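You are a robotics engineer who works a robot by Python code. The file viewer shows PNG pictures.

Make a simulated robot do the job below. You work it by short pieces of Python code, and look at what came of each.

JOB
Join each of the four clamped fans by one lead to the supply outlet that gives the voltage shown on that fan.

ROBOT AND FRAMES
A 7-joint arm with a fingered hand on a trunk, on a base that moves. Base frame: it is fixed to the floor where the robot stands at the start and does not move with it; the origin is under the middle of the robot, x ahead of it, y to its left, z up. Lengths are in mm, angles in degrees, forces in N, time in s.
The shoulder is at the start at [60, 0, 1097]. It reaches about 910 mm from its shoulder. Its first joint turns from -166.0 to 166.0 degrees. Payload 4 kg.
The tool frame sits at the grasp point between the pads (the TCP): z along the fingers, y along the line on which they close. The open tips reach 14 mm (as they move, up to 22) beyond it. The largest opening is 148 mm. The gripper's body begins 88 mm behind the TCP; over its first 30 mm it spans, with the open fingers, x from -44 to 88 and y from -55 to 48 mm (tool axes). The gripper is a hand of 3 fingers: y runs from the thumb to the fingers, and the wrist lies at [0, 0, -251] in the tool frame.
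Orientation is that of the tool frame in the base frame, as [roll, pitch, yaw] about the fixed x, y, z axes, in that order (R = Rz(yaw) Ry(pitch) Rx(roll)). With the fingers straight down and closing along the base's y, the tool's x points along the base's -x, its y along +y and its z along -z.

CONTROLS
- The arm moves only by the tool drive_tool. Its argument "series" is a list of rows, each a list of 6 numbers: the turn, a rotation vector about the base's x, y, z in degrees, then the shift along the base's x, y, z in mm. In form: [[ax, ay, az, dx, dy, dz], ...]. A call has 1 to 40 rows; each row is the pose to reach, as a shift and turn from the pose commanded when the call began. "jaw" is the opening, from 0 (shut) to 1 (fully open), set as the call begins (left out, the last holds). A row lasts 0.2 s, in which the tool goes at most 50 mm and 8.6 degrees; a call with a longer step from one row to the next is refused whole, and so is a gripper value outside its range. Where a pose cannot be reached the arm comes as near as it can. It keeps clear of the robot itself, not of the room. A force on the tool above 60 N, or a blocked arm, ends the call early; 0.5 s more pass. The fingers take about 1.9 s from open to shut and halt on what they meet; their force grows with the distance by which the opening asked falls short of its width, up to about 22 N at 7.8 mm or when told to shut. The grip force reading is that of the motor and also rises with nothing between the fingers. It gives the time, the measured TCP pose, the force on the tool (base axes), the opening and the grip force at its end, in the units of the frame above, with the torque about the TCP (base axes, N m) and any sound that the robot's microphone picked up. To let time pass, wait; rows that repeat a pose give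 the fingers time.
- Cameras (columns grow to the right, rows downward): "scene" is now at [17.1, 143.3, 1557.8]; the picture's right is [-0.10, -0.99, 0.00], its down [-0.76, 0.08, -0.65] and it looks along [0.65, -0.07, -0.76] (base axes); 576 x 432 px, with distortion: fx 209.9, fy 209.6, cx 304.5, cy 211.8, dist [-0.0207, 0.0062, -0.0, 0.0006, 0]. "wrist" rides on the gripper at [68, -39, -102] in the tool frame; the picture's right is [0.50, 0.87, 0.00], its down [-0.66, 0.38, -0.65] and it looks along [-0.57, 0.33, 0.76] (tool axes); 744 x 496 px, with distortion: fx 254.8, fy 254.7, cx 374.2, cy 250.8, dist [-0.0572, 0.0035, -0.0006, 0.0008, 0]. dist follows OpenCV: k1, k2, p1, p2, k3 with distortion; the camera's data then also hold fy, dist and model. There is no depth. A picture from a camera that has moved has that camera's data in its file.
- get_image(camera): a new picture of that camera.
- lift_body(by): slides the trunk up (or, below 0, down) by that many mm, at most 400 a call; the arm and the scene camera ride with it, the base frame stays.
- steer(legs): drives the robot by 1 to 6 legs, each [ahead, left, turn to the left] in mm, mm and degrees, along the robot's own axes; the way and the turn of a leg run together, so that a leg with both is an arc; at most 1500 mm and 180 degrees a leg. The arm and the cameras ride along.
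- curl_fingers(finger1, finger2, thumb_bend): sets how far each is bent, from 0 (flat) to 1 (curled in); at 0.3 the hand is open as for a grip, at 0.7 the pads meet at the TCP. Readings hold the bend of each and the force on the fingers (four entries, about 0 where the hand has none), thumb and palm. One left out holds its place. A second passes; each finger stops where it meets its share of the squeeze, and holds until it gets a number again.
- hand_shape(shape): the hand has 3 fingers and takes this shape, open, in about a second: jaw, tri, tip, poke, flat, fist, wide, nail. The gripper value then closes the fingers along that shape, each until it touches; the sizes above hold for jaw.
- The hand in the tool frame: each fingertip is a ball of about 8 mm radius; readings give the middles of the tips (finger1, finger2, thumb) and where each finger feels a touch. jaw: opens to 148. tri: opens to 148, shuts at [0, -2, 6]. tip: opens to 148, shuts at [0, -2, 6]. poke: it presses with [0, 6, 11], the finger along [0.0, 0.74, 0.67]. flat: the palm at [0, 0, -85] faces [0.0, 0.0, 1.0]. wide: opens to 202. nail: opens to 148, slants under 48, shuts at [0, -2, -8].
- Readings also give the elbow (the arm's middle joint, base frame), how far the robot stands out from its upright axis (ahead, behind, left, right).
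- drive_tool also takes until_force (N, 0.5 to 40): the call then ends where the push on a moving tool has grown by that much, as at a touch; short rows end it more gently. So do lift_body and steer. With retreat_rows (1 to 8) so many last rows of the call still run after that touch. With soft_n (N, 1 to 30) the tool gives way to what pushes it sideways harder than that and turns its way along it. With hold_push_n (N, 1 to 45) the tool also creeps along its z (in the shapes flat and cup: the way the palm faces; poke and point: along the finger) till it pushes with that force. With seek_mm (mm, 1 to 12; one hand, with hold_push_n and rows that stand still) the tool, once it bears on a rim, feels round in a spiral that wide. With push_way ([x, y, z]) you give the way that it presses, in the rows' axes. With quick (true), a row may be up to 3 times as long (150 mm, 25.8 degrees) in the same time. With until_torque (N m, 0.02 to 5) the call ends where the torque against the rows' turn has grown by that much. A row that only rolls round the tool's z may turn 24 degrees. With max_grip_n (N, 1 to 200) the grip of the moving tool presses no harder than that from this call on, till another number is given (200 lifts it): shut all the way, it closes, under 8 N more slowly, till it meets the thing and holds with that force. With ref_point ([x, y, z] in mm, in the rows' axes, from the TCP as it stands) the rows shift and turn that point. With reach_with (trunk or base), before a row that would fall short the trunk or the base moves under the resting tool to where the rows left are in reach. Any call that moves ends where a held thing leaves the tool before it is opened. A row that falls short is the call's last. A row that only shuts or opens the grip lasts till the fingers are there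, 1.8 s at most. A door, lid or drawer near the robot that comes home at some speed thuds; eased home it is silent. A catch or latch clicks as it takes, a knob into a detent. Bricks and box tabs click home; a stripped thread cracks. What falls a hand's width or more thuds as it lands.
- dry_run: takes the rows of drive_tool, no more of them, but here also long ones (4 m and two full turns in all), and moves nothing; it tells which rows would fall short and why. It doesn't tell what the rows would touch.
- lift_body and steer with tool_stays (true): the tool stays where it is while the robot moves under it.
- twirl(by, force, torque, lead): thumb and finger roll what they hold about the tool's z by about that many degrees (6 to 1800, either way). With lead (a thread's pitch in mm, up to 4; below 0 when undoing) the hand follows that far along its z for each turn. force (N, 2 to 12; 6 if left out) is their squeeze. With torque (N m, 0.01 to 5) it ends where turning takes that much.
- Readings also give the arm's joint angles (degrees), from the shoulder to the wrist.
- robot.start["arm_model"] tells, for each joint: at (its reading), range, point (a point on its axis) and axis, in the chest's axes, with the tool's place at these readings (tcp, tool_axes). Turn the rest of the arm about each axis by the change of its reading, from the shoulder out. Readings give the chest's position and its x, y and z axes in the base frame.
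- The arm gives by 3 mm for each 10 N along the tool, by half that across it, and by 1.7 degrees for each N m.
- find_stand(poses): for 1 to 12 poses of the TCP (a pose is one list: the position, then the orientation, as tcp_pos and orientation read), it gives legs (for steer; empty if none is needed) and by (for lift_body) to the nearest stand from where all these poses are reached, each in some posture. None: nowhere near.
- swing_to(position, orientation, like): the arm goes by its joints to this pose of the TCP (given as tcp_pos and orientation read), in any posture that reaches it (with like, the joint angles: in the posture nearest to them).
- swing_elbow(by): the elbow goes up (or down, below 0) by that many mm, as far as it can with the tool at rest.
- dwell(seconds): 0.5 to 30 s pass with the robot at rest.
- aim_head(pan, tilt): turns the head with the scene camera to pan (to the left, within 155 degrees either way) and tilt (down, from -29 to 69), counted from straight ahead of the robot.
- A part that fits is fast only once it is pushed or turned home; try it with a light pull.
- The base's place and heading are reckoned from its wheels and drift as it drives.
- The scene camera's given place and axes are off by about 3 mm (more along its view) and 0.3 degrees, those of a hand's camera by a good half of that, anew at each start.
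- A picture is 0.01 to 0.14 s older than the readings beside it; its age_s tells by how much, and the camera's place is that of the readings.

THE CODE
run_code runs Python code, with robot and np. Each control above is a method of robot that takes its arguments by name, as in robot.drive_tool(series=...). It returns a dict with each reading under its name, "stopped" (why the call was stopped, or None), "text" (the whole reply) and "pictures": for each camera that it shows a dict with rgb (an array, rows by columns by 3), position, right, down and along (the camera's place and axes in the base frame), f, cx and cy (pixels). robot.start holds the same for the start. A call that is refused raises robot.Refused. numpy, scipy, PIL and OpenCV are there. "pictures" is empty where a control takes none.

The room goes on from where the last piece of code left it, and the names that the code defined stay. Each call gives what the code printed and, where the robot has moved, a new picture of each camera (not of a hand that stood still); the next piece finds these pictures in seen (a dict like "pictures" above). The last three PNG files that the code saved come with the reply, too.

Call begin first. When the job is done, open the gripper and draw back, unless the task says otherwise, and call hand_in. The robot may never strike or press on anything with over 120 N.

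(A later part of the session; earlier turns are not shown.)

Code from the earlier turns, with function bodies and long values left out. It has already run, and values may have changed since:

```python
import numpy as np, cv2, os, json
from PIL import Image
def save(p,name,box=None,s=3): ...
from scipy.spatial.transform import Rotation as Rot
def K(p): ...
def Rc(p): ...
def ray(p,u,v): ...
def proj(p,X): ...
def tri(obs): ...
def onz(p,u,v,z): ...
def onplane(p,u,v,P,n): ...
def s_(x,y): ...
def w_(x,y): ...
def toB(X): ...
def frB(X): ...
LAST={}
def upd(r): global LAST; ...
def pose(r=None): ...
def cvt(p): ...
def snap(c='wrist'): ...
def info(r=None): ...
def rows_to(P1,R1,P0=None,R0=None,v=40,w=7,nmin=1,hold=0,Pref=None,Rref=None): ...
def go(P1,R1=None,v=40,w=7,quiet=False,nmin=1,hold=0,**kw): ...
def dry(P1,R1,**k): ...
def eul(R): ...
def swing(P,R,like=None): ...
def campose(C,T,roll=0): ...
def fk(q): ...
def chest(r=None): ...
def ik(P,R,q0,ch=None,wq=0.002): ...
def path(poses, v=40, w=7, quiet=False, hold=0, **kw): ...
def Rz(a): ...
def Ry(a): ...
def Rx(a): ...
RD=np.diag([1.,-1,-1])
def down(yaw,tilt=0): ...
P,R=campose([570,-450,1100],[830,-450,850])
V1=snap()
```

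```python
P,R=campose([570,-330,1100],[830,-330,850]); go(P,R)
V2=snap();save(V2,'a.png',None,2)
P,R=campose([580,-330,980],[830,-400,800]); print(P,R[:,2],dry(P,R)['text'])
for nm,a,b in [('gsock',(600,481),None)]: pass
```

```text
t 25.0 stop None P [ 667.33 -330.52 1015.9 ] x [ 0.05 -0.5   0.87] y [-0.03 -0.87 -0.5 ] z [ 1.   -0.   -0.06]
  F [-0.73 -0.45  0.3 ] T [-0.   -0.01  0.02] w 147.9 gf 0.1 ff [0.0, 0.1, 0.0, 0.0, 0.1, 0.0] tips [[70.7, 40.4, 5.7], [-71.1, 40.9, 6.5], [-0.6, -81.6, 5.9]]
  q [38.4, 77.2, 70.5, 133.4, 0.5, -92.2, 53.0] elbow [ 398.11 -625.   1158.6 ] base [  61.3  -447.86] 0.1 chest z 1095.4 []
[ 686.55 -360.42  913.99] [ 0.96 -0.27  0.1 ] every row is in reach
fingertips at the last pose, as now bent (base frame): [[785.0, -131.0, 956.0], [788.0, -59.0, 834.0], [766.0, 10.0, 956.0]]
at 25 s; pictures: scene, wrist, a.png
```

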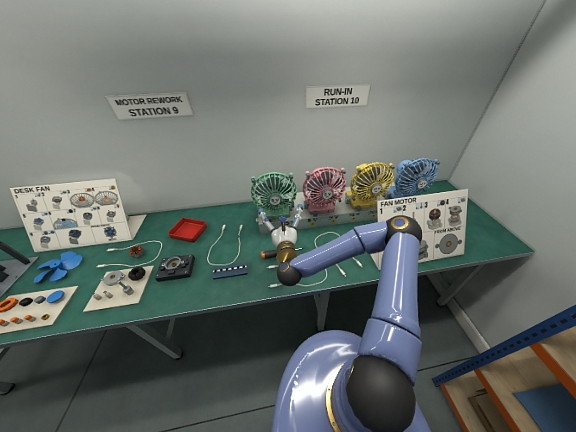

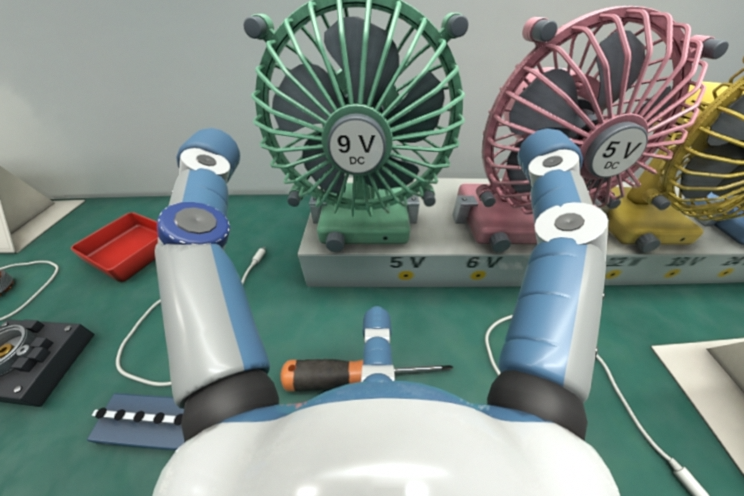

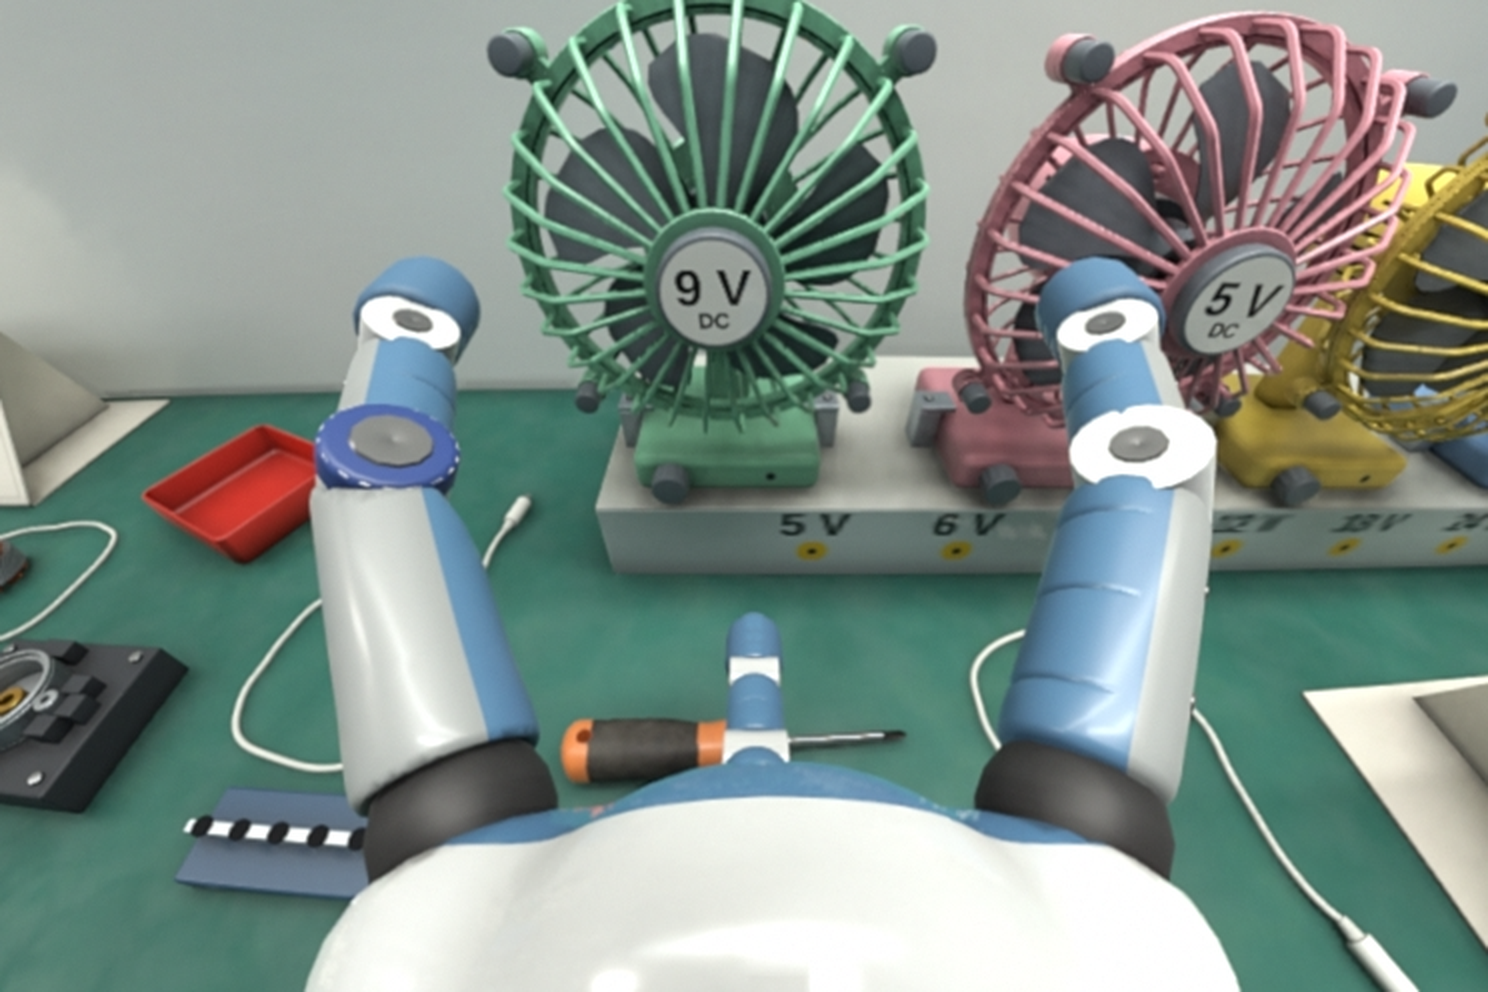

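```python
def h(x,y,s=2): return (x/s-.5+.5/s,y/s-.5+.5/s)
def t2(a,b): return tri([(V1,*h(*a)),(V2,*h(*b))])
for nm,a,b in [('gsock',(600,481),(770,476)),('5V',(655,556),(812,551)),('6V',(802,556),(956,550)),('18V',(1224,553),(1345,547)),('24V',(1346,552),(1451,545)),('ysock',(1234,482),(1366,478)),('pinkhub',(968,303),(1238,302)),('gknob',(496,489),(668,486)),('pknob',(826,490),(1000,486)),('gboltTR',(600,58),(914,49)),('gboltTL',(222,90),(506,52)),('gboltBR',(652,402),(858,397)),('pboltBL',(772,400),(975,398)),('pboltTL',(782,54),(1096,62)),('signcorner',(1279,717),(1416,698)),('sdtip',(712,743),(905,734))]:
    print(nm,*t2(a,b))
S1=snap('scene');save(S1,'a.png',(240,140,500,310),6)
```

```text
gsock [ 838.88 -345.89  865.57] [0.25 0.25]
5V [ 821.72 -378.89  804.98] [0.38 0.38]
6V [ 823.17 -490.27  803.34] [0.37 0.37]
18V [ 821.92 -825.28  803.26] [0.59 0.59]
24V [ 822.26 -937.76  802.01] [0.37 0.37]
ysock [ 834.55 -798.55  867.75] [0.1 0.1]
pinkhub [ 776.47 -540.75 1018.04] [0.91 0.91]
gknob [ 826.88 -276.24  868.24] [0.42 0.42]
pknob [ 823.9  -502.02  869.82] [0.21 0.21]
gboltTR [ 825.49 -394.57 1095.35] [0.56 0.56]
gboltTL [ 818.93 -239.22 1095.41] [0.89 0.89]
gboltBR [ 825.4  -394.62  938.42] [0.04 0.04]
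pboltBL [ 826.22 -464.33  938.23] [0.5 0.5]
pboltTL [ 818.24 -464.22 1094.93] [0.04 0.04]
signcorner [ 702.37 -805.19  775.29] [0.16 0.16]
sdtip [ 693.61 -427.71  778.65] [0.6 0.6]
at 25 s; pictures: a.png
```

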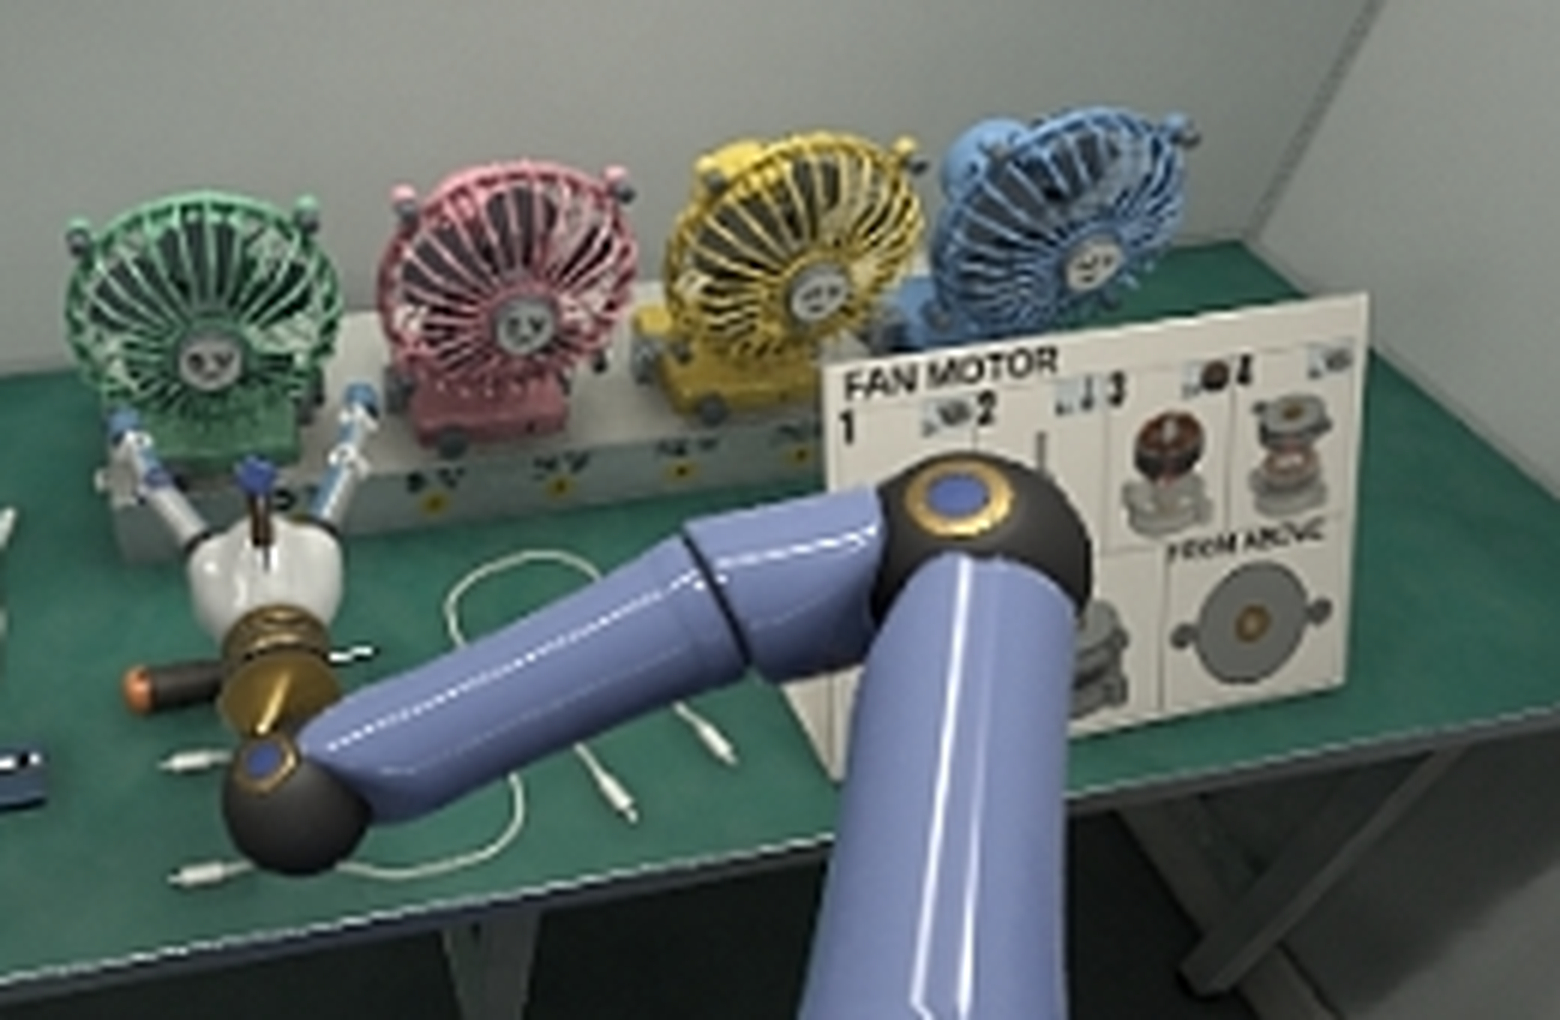

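```python
def still(n=1,**kw): return upd(robot.drive_tool(series=[[0]*6]*n,**kw))
go([620,-330,1020],pose()[1],quiet=True)
ims=[]
for sh in('tip','nail'):
    upd(robot.hand_shape(shape=sh))
    for j in (0.3,0.15,0.07,0.0):
        r=still(2,jaw=j); print(sh,j,r['grip_width'],r['bend'],r['fingertips'])
        if j in(0.15,0.0): ims.append(snap()['rgb'])
Image.fromarray(np.vstack([np.hstack(ims[:2]),np.hstack(ims[2:])])).save('a.png')
S=snap('scene');save(S,'b.png',(240,190,340,300),8)
```

```text
tip 0.3 44.7 [0.59, 0.59, 0.58] [[24.7, 14.6, 6.3], [-25.4, 13.7, 5.9], [0.6, -29.7, 5.2]]
tip 0.15 23.3 [0.65, 0.65, 0.64] [[15.1, 8.6, 3.9], [-16.0, 8.7, 4.6], [-0.2, -19.1, 4.7]]
tip 0.07 9.1 [0.68, 0.68, 0.68] [[10.8, 6.4, 6.1], [-10.3, 5.7, 6.1], [-0.1, -13.6, 5.9]]
tip 0.0 0.0 [0.71, 0.7, 0.7] [[5.7, 3.6, 6.8], [-4.9, 3.0, 6.5], [-0.3, -5.9, 5.9]]
nail 0.3 46.3 [0.62, 0.62, 0.51] [[25.6, 15.9, -8.0], [-26.1, 15.3, -8.6], [-0.5, -30.7, -7.7]]
nail 0.15 22.2 [0.7, 0.7, 0.57] [[15.3, 9.0, -8.3], [-15.3, 8.6, -9.8], [0.4, -19.0, -7.9]]
nail 0.07 10.9 [0.74, 0.74, 0.61] [[9.9, 4.4, -10.0], [-9.4, 6.2, -10.0], [0.4, -12.5, -8.7]]
nail 0.0 0.1 [0.75, 0.75, 0.65] [[4.5, 4.0, -7.3], [-6.1, 3.3, -7.7], [0.2, -6.1, -7.5]]
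at 41 s; pictures: scene, wrist, a.png, b.png
```

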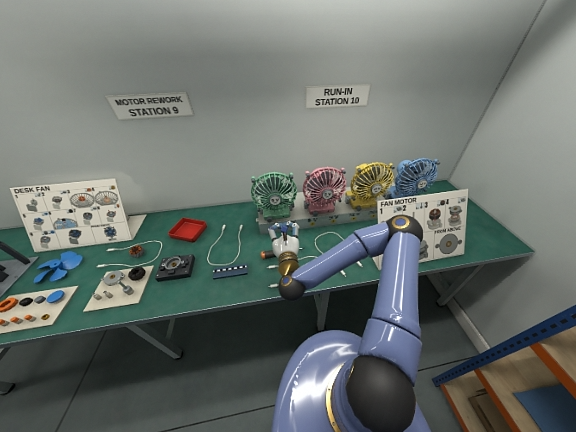

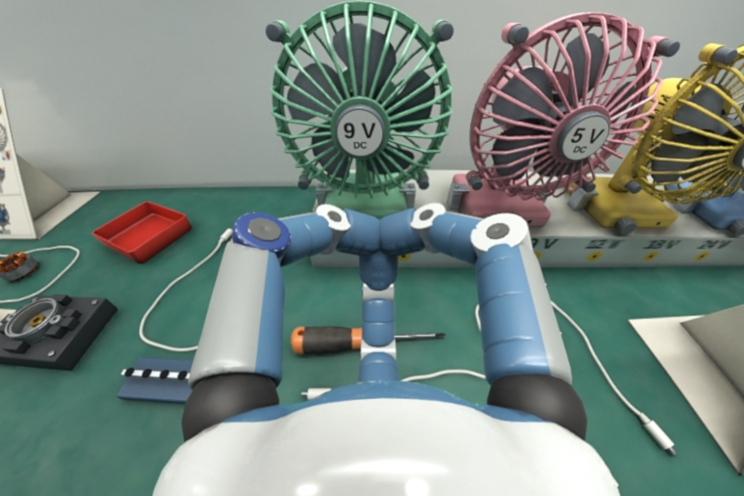

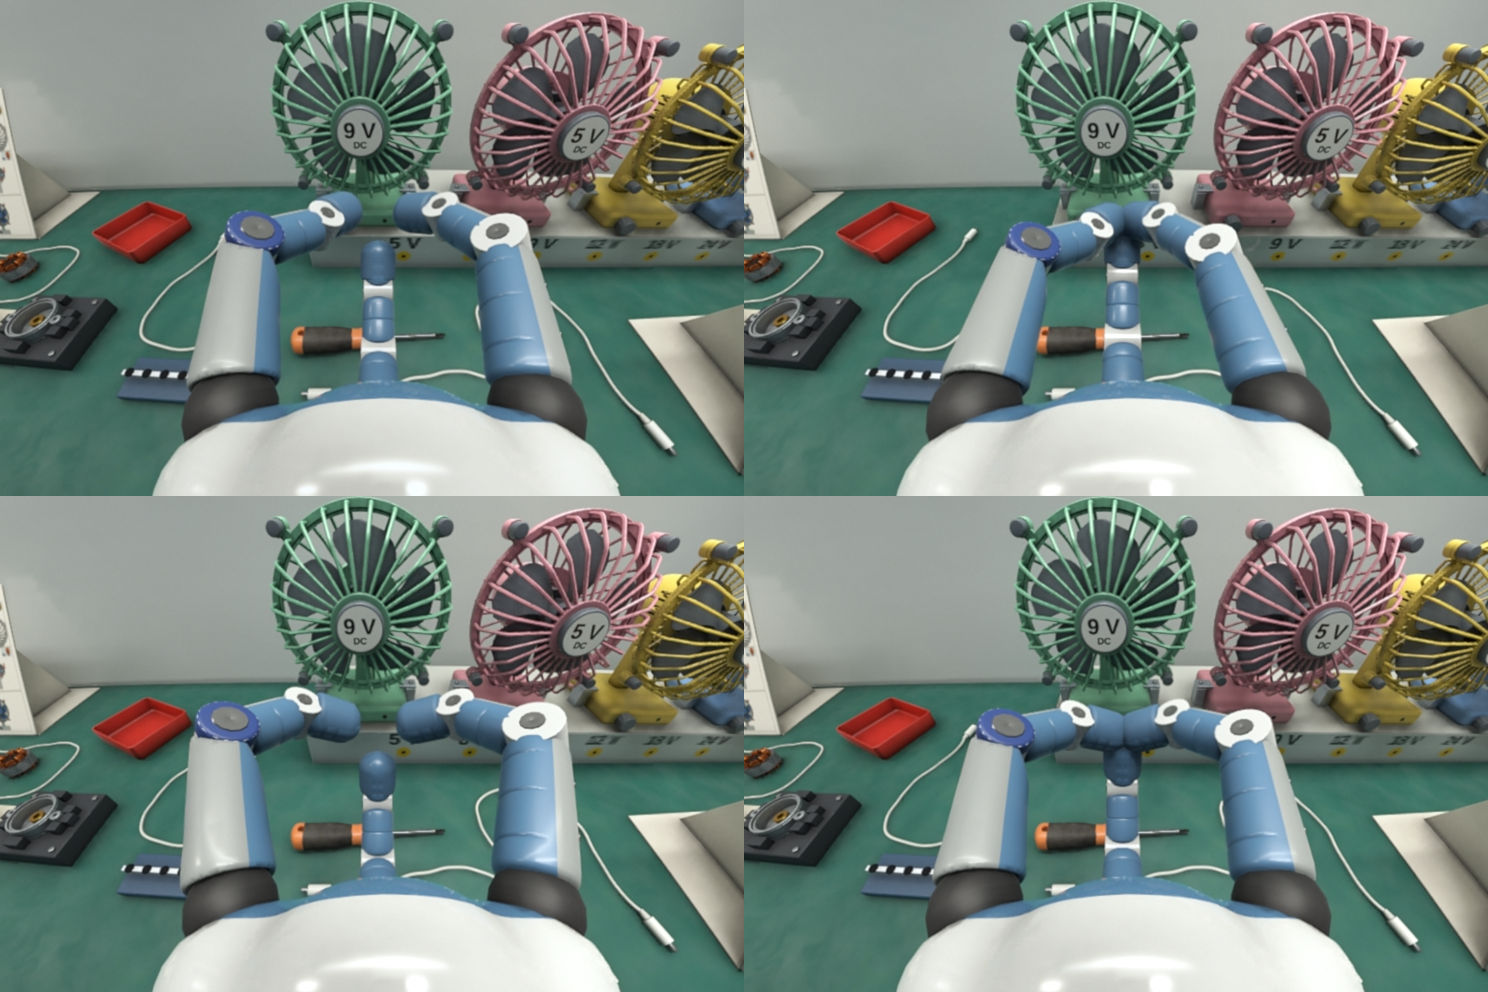

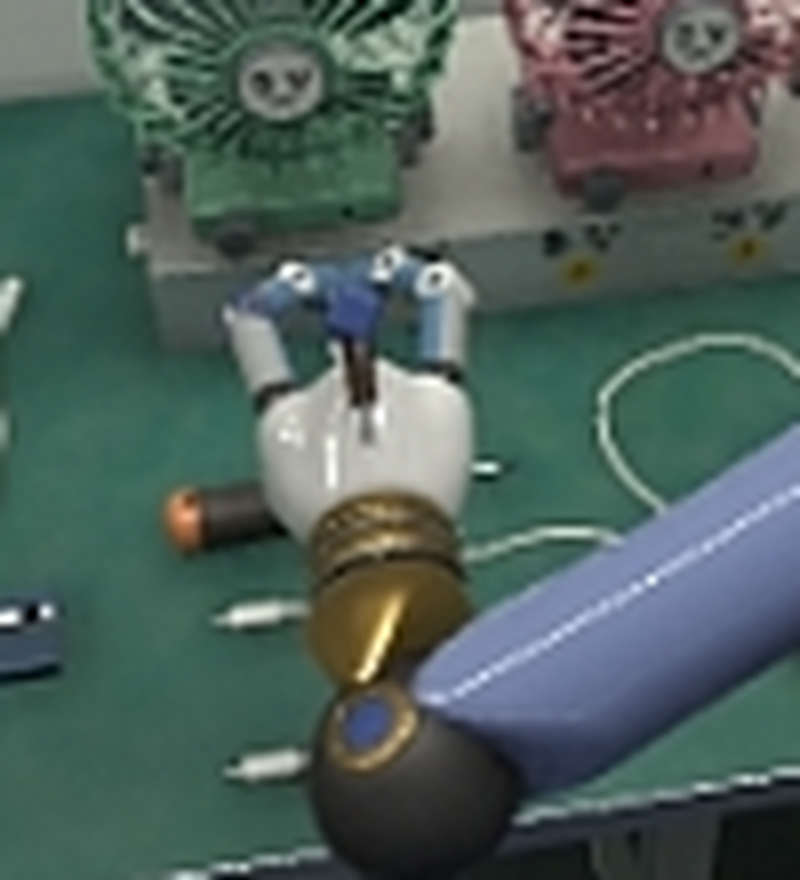

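```python
upd(robot.hand_shape(shape='jaw'))
P,R=campose([520,-400,1300],[830,-500,950]); print(P,R[:,2])
go(P,R)
P,R=campose([560,-850,1330],[800,-950,950]); print(P,R[:,2],dry(P,R)['text'])
go(P,R)
V3=snap();save(V3,'a.png',None,2)
```

```text
[ 609.45 -429.44 1211.87] [ 0.95 -0.3  -0.11]
t 43.6 stop None P [ 606.14 -427.59 1207.9 ] x [-0.06 -0.51  0.86] y [-0.32 -0.81 -0.5 ] z [ 0.95 -0.3  -0.12]
  F [-0.34 -0.29  0.7 ] T [-0.   -0.01  0.  ] w 147.4 gf 0.1 ff [0.0, 0.0, 0.0, 0.0, 0.1, 0.0] tips [[70.9, 41.3, 6.0], [-71.1, 41.2, 6.5], [-0.1, -81.5, 6.1]]
  q [57.0, 59.1, 109.4, 138.3, 43.1, -99.2, 42.5] elbow [ 298.58 -666.92 1280.3 ] base [  61.3  -447.86] 0.1 chest z 1097.7 []
[ 633.63 -881.28 1228.83] [ 0.89 -0.37 -0.26] every row is in reach
fingertips at the last pose, as now bent (base frame): [[948.0, -633.0, 1270.0], [916.0, -562.0, 1151.0], [947.0, -491.0, 1270.0]]
t 46.5 stop None P [ 637.78 -881.28 1231.7 ] x [ 0.01 -0.55  0.84] y [-0.45 -0.75 -0.48] z [ 0.89 -0.37 -0.25]
  F [-0.42  1.05  0.3 ] T [-0.   -0.01 -0.02] w 147.4 gf 0.0 ff [0.1, 0.0, 0.1, 0.0, 0.1, 0.0] tips [[70.9, 41.3, 6.0], [-71.1, 41.2, 6.5], [-0.1, -81.5, 6.1]]
  q [98.1, 76.4, 110.1, 97.1, 66.0, -41.6, -19.9] elbow [ 106.32 -776.14 1185.6 ] base [  61.3  -447.86] 0.1 chest z 1096.1 []
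at 46 s; pictures: scene, wrist, a.png
```

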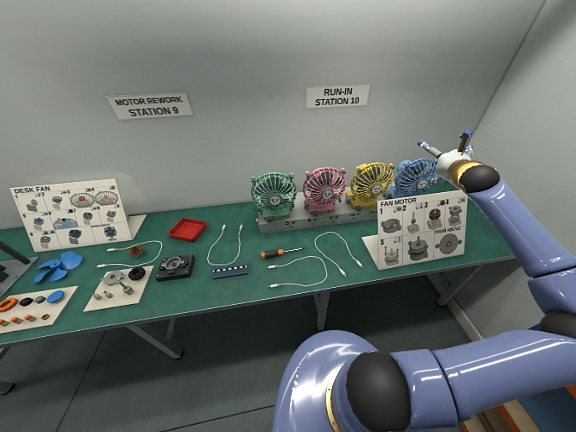

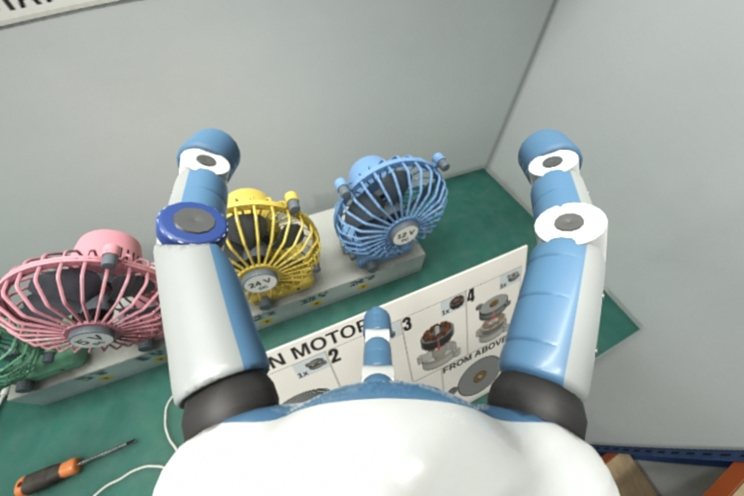

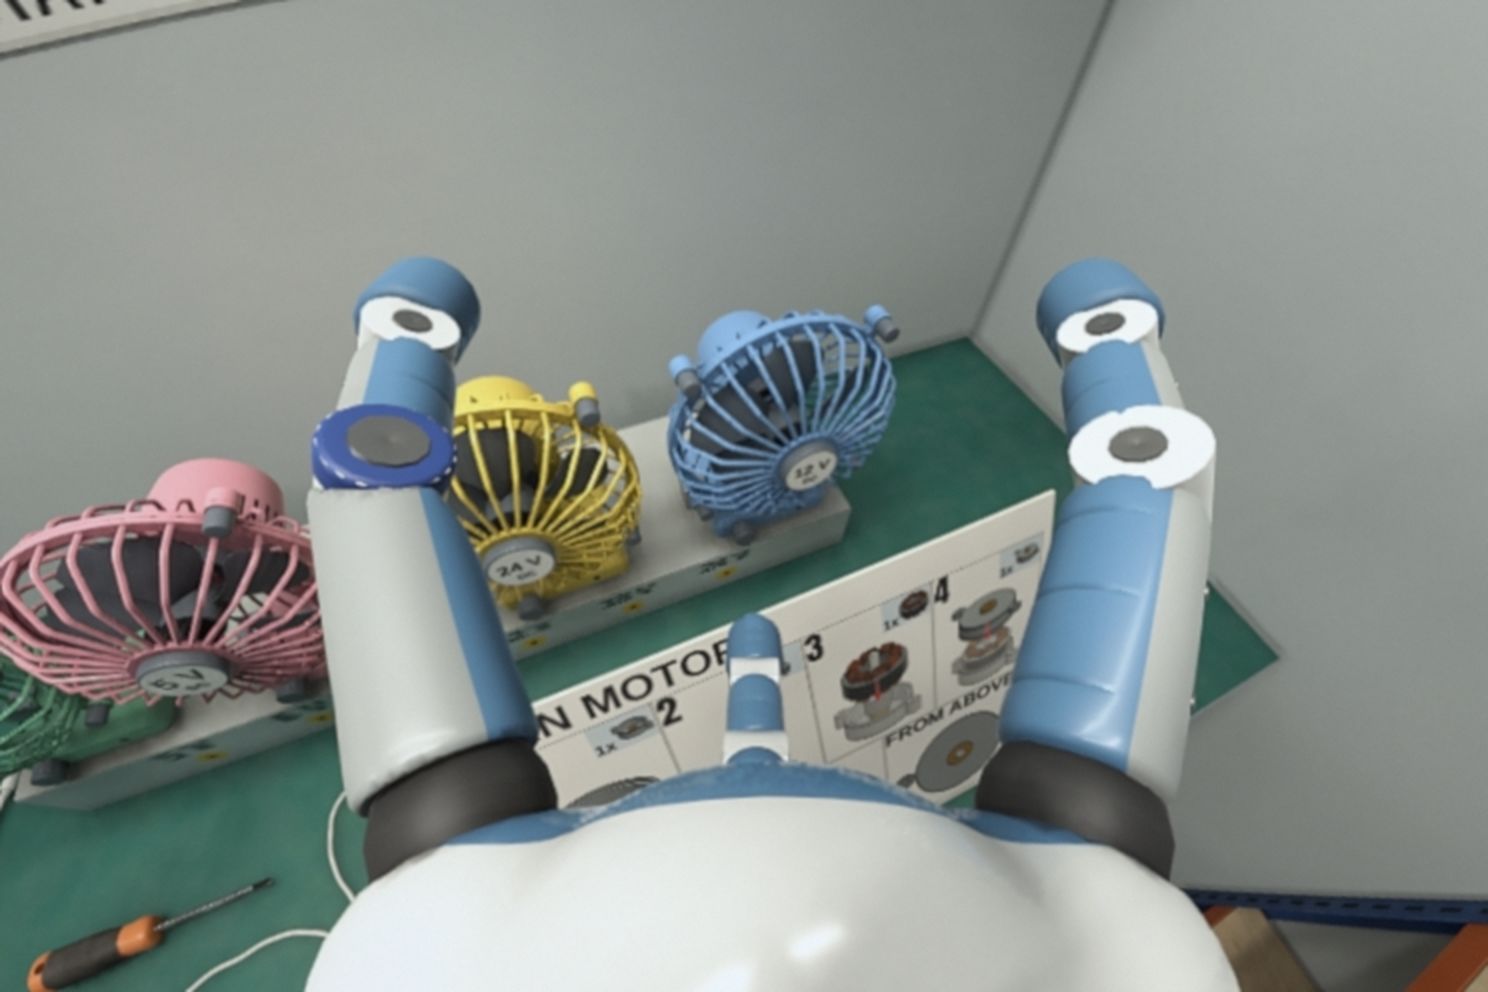

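```python
S2=snap('scene')
P,R=campose([600,-520,1270],[660,-850,900]); print(P,R[:,2],dry(P,R)['text'])
go(P,R)
V4=snap();save(V4,'a.png',None,2);save(S2,'b.png',(350,160,550,290),6)
```

```text
[ 616.09 -611.6  1180.64] [ 0.18 -0.98 -0.12] every row is in reach
fingertips at the last pose, as now bent (base frame): [[752.0, -371.0, 1221.0], [803.0, -319.0, 1099.0], [871.0, -293.0, 1221.0]]
t 48.7 stop None P [ 613.43 -613.89 1181.7 ] x [-0.47 -0.19  0.86] y [-0.86 -0.09 -0.49] z [ 0.17 -0.98 -0.12]
  F [ 0.42 -0.29  0.2 ] T [0.04 0.01 0.01] w 147.4 gf 0.0 ff [0.0, 0.0, 0.0, 0.0, 0.0, 0.0] tips [[70.9, 41.3, 6.0], [-71.1, 41.2, 6.5], [-0.1, -81.5, 6.1]]
  q [34.1, 42.3, 62.6, 101.9, 70.9, -115.3, 64.4] elbow [ 335.21 -554.04 1333.8 ] base [  61.3  -447.86] 0.1 chest z 1096.8 []
at 49 s; pictures: scene, wrist, a.png, b.png
```

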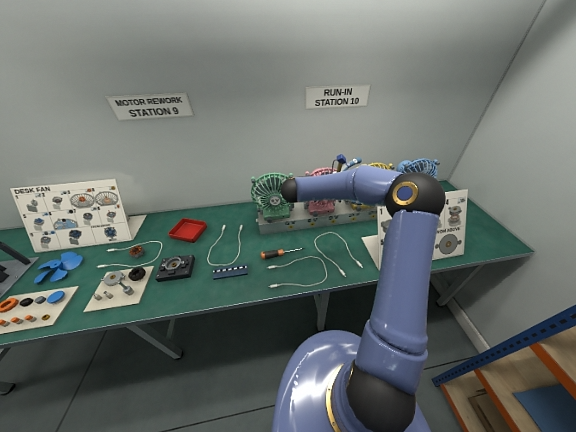

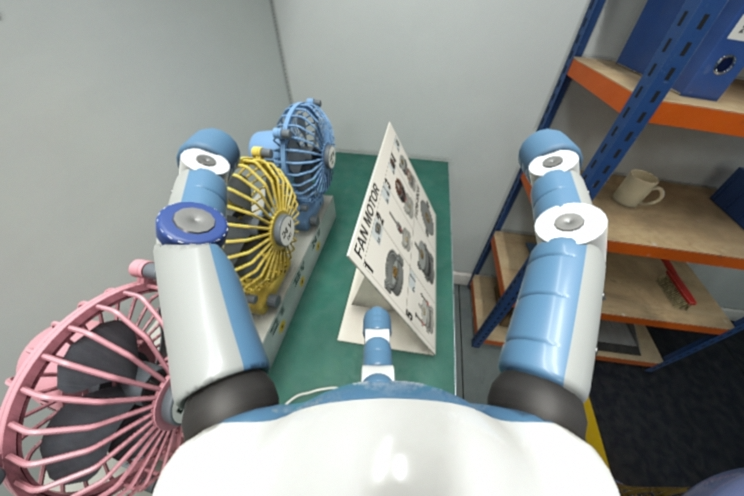

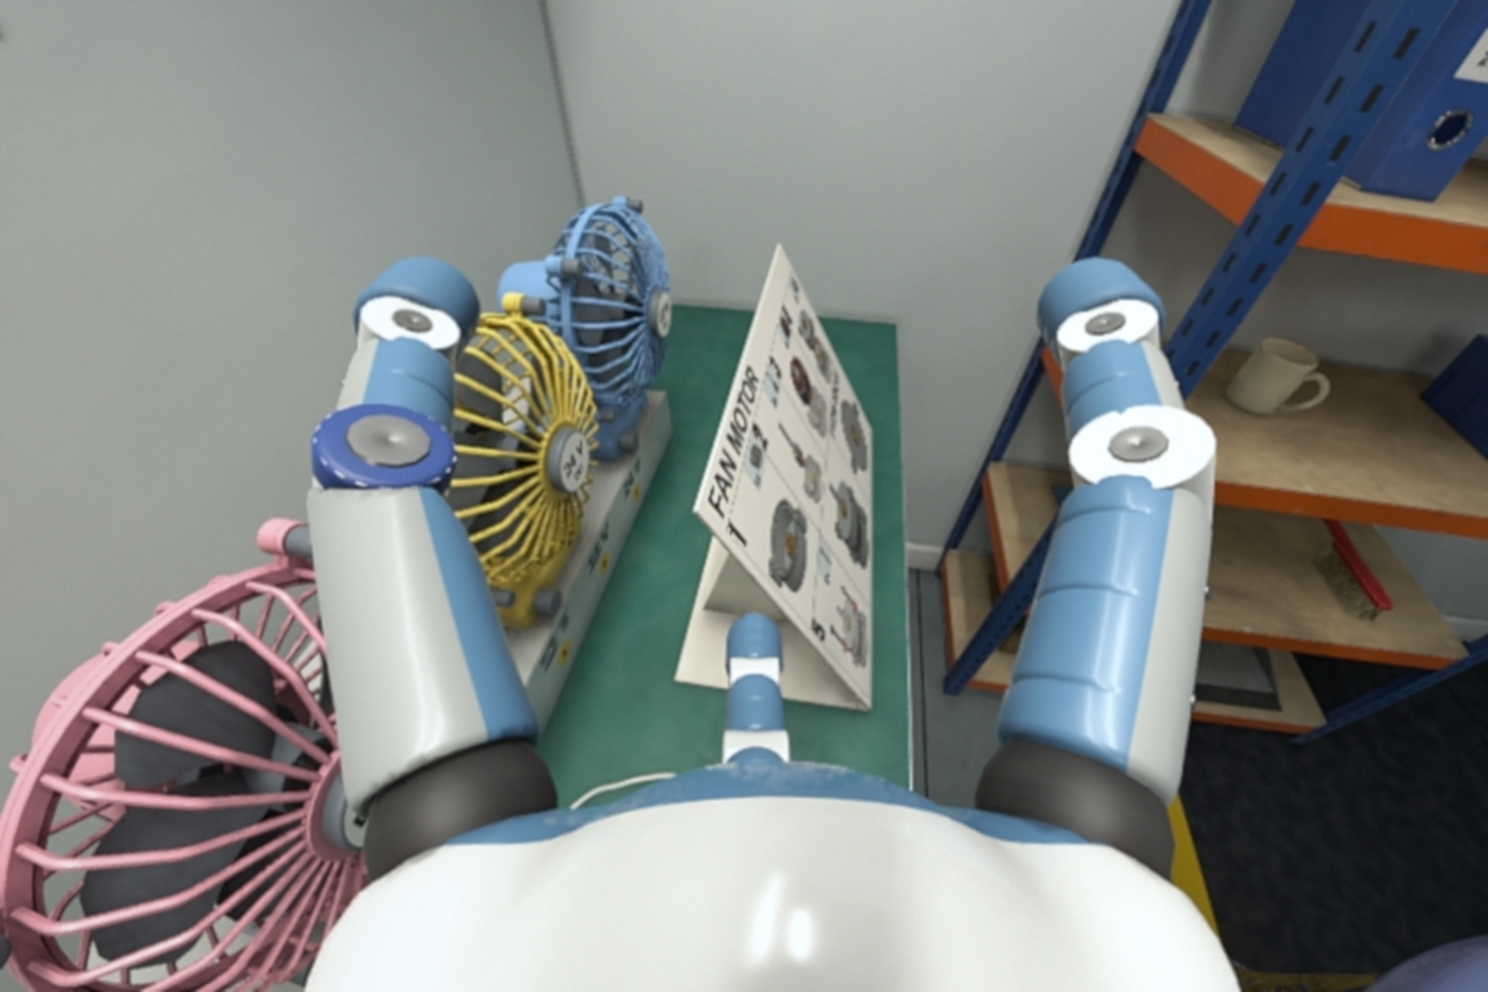

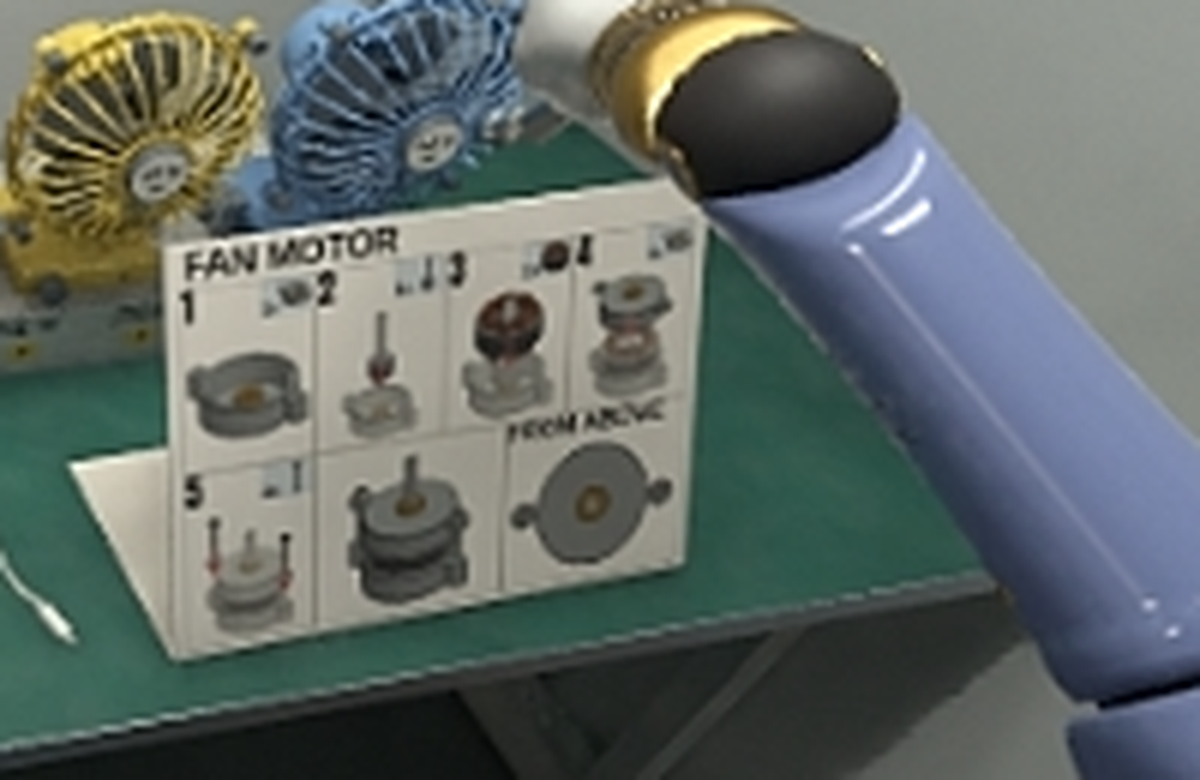

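```python
def s2(x,y): return (x/6+350-.42,y/6+160-.42)
print('TL',tri([(V4,*h(696,512)),(S2,*s2(165,244))]))
print('TR',tri([(V4,*h(779,245)),(V3,*h(1055,492))]))
print('FL',tri([(V4,*h(870,710)),(S2,*s2(173,660))]))
print('FR',tri([(V4,*h(873,435)),(S2,*s2(686,565))]))
print('BL',tri([(V4,*h(675,680)),(S2,*s2(68,466))]),tri([(V4,*h(675,680)),(V2,*h(1304,692))]))
print('gus',tri([(V4,*h(704,608)),(V2,*h(1416,698))]))
print('bench corner',tri([(V4,*h(898,323)),(V3,*h(1281,657))]))
print('back corner',onz(V3,*h(970,338),775))
print('box R',tri([(V4,*h(667,394)),(V3,*h(850,505))]))
print('blue hub',tri([(V4,*h(664,314)),(V3,*h(811,470))]),'yellow hub',tri([(V4,*h(574,463)),(V3,*h(519,570))]))
print('24V',tri([(V4,*h(638,492)),(V3,*h(727,572)),(V1,*h(1346,552))]))
```

```text
TL (array([ 659.63, -703.67, 1056.27]), array([1.64, 1.64]))
TR (array([  672.08, -1131.76,  1042.99]), array([1.52, 1.52]))
FL (array([ 516.4 , -712.69,  789.66]), array([3.43, 3.43]))
FR (array([  519.98, -1122.31,   792.09]), array([3.96, 3.96]))
BL (array([ 705.74, -709.8 ,  785.29]), array([4.39, 4.39])) (array([ 709.35, -717.02,  777.29]), array([2.37, 2.37]))
gus (array([ 699.69, -803.05,  776.97]), array([2.16, 2.16]))
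bench corner (array([  476.89, -1477.86,   781.83]), array([3.47, 3.47]))
back corner [ 1091.73 -1485.15   775.  ]
box R (array([  815.92, -1080.39,   854.32]), array([4.62, 4.62]))
blue hub (array([ 769.39, -988.27, 1022.35]), array([1.94, 1.94])) yellow hub (array([ 769.79, -765.6 , 1021.19]), array([1.13, 1.13]))
24V (array([ 815.13, -929.18,  809.47]), array([4.67, 2.22, 2.87]))
at 49 s; pictures: none, as the robot has not moved
```

```python
P,R=campose([560,-420,1200],[700,-420,777]);print(P,R[:,2])
go(P,R)
P,R=campose([540,-380,1020],[590,-380,777]);print(P,R[:,2],dry(P,R)['text'])
q,e,pp=ik(P,R,LAST['joint angles']);print(q,e,pp[3],pp[5])
```

```text
[ 608.87 -420.56 1080.64] [ 0.86  0.   -0.52]
t 51.6 stop None P [ 609.3 -418.4 1079.5] x [ 0.45 -0.5   0.74] y [-0.26 -0.87 -0.43] z [ 0.86  0.   -0.52]
  F [ 0.83 -0.35  0.1 ] T [-0.   -0.01 -0.03] w 147.4 gf 0.1 ff [0.1, 0.0, 0.0, 0.0, 0.1, 0.0] tips [[70.9, 41.3, 6.0], [-71.1, 41.2, 6.5], [-0.1, -81.5, 6.1]]
  q [75.3, 32.1, 95.3, 139.2, 54.3, -40.9, 53.1] elbow [ 201.23 -609.19 1386.  ] base [  61.3  -447.86] 0.1 chest z 1097.2 []
[ 574.64 -380.56  895.76] [ 0.79  0.   -0.61] every row is in reach
fingertips at the last pose, as now bent (base frame): [[734.0, -179.0, 925.0], [637.0, -143.0, 828.0], [678.0, -48.0, 925.0]]
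[ 44.71  61.22  65.09 144.39  31.79 -70.66  62.79] 0.00017769015361403638 [ 356.27 -639.2  1245.97] [ 376.38 -380.7  1049.19]
at 52 s; pictures: scene, wrist
```

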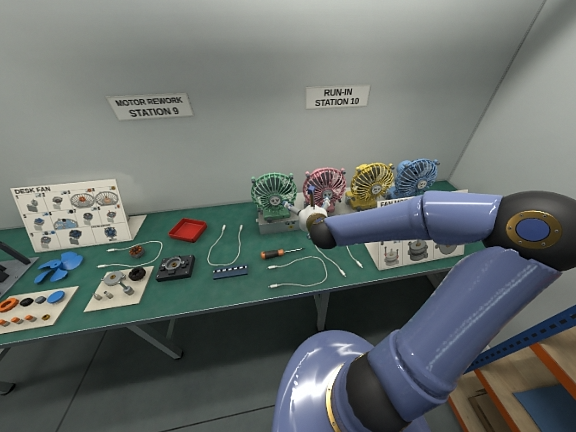

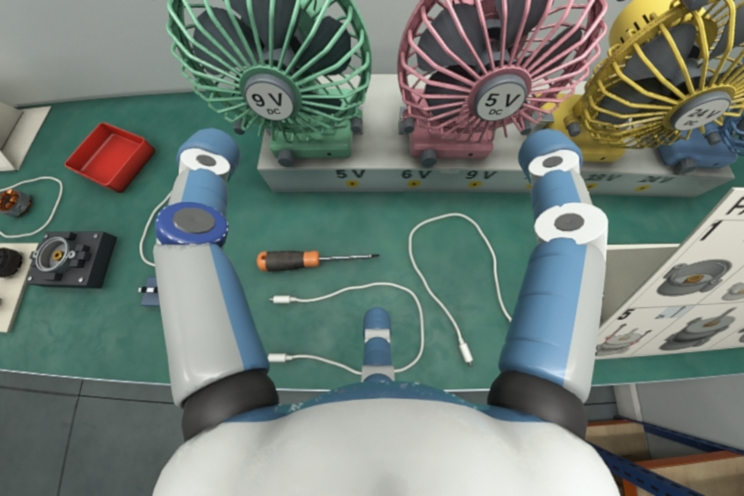

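```python
V5=snap()
upd(robot.steer(legs=[[-90,60,0]]));info()
P,R=campose([530,-280,1000],[555,-280,777]);print(P,R[:,2],dry(P,R)['text'])
go(P,R)
V6=snap();save(V6,'a.png',(260,130,500,330),6)
```

```text
t 53.1 stop None P [ 518.1  -359.49 1079.8 ] x [ 0.44 -0.5   0.74] y [-0.26 -0.86 -0.43] z [ 0.86 -0.   -0.52]
  F [ 0.81 -0.13  0.2 ] T [-0.01  0.03  0.  ] w 147.4 gf 0.0 ff [0.0, 0.0, 0.1, 0.0, 0.1, 0.1] tips [[70.9, 41.3, 6.0], [-71.1, 41.2, 6.5], [-0.1, -81.5, 6.1]]
  q [75.3, 32.1, 95.3, 139.1, 54.3, -40.9, 53.1] elbow [ 108.12 -551.43 1385.1 ] base [ -31.77 -384.68] -0.3 chest z 1097.6 []
[ 553.17 -280.56  873.12] [ 0.73  0.   -0.68] every row is in reach
fingertips at the last pose, as now bent (base frame): [[677.0, -94.0, 899.0], [572.0, -61.0, 809.0], [621.0, 37.0, 899.0]]
t 54.8 stop None P [ 552.65 -281.28  873.2 ] x [ 0.59 -0.5   0.64] y [-0.34 -0.86 -0.37] z [ 0.73 -0.   -0.68]
  F [-0.49 -0.12 -0.8 ] T [-0.01 -0.02  0.  ] w 147.4 gf 0.2 ff [0.0, 0.1, 0.1, 0.0, 0.0, 0.0] tips [[70.9, 41.3, 6.0], [-71.1, 41.2, 6.5], [-0.1, -81.5, 6.1]]
  q [31.8, 59.8, 59.3, 126.7, 42.4, -58.7, 58.9] elbow [ 299.24 -523.91 1251.2 ] base [ -31.4  -384.83] -0.3 chest z 1097.2 []
at 55 s; pictures: scene, wrist, a.png
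```

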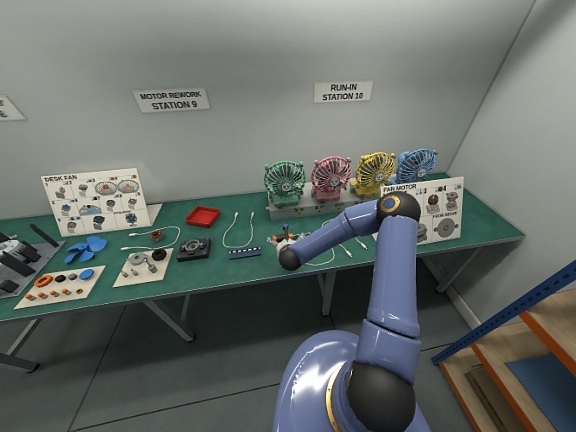

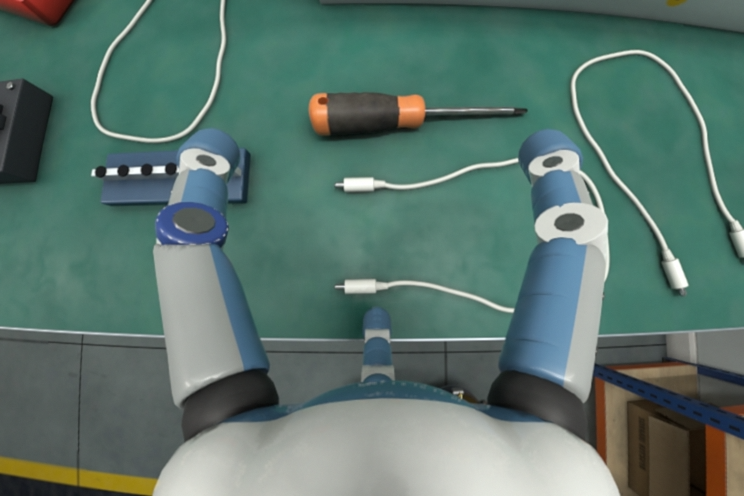

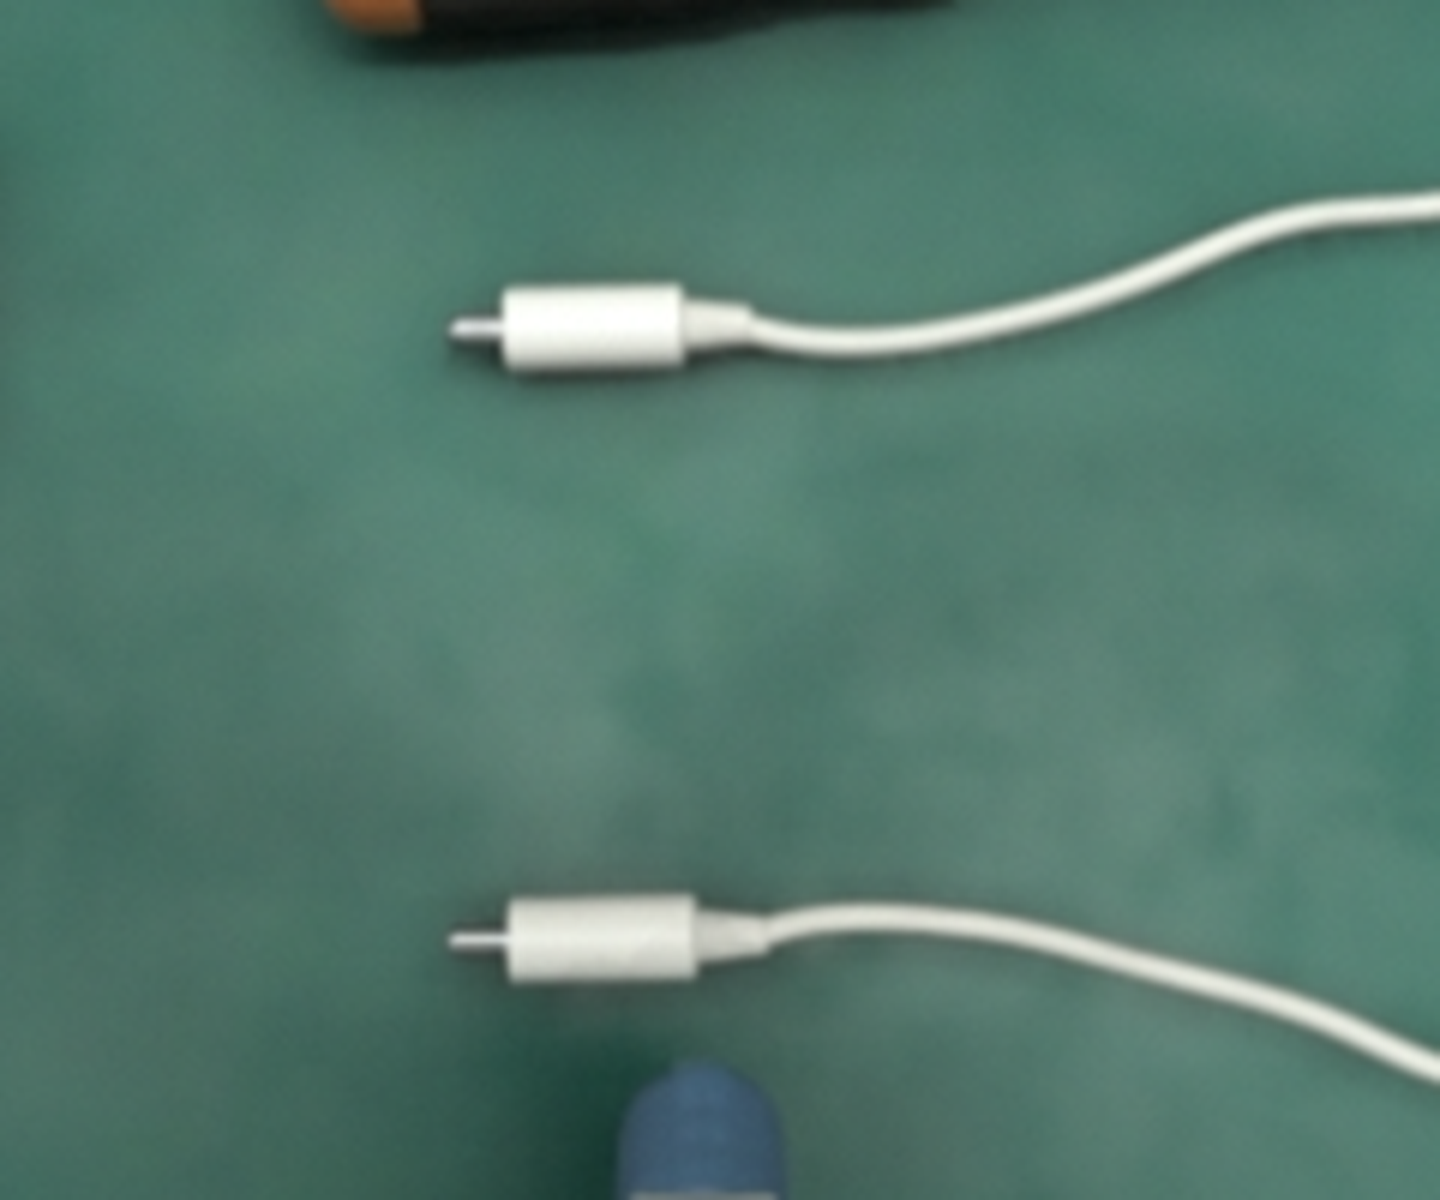

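```python
save(V6,'a.png',(644,205,744,305),10)
def c6(x,y): return (x/6+260-.42,y/6+130-.42)
for a in [(448,940),(509,940),(695,937),(768,935),(600,897),(600,980)]: print(onz(V6,*c6(*a),782))
P,R=campose([530,-130,960],[580,-270,777]);print(P,R[:,2],dry(P,R)['text'])
```

```text
[ 525.99 -247.27  782.  ]
[ 526. -256.  782.]
[ 526.42 -282.53  782.  ]
[ 526.69 -292.94  782.  ]
[ 532.11 -268.97  782.  ]
[ 520.35 -269.01  782.  ]
[ 559.08 -213.09  865.74] [ 0.33 -0.93 -0.18] every row is in reach
fingertips at the last pose, as now bent (base frame): [[556.0, -34.0, 905.0], [593.0, 30.0, 784.0], [660.0, 62.0, 905.0]]
at 55 s; pictures: scene, wrist, a.png
```

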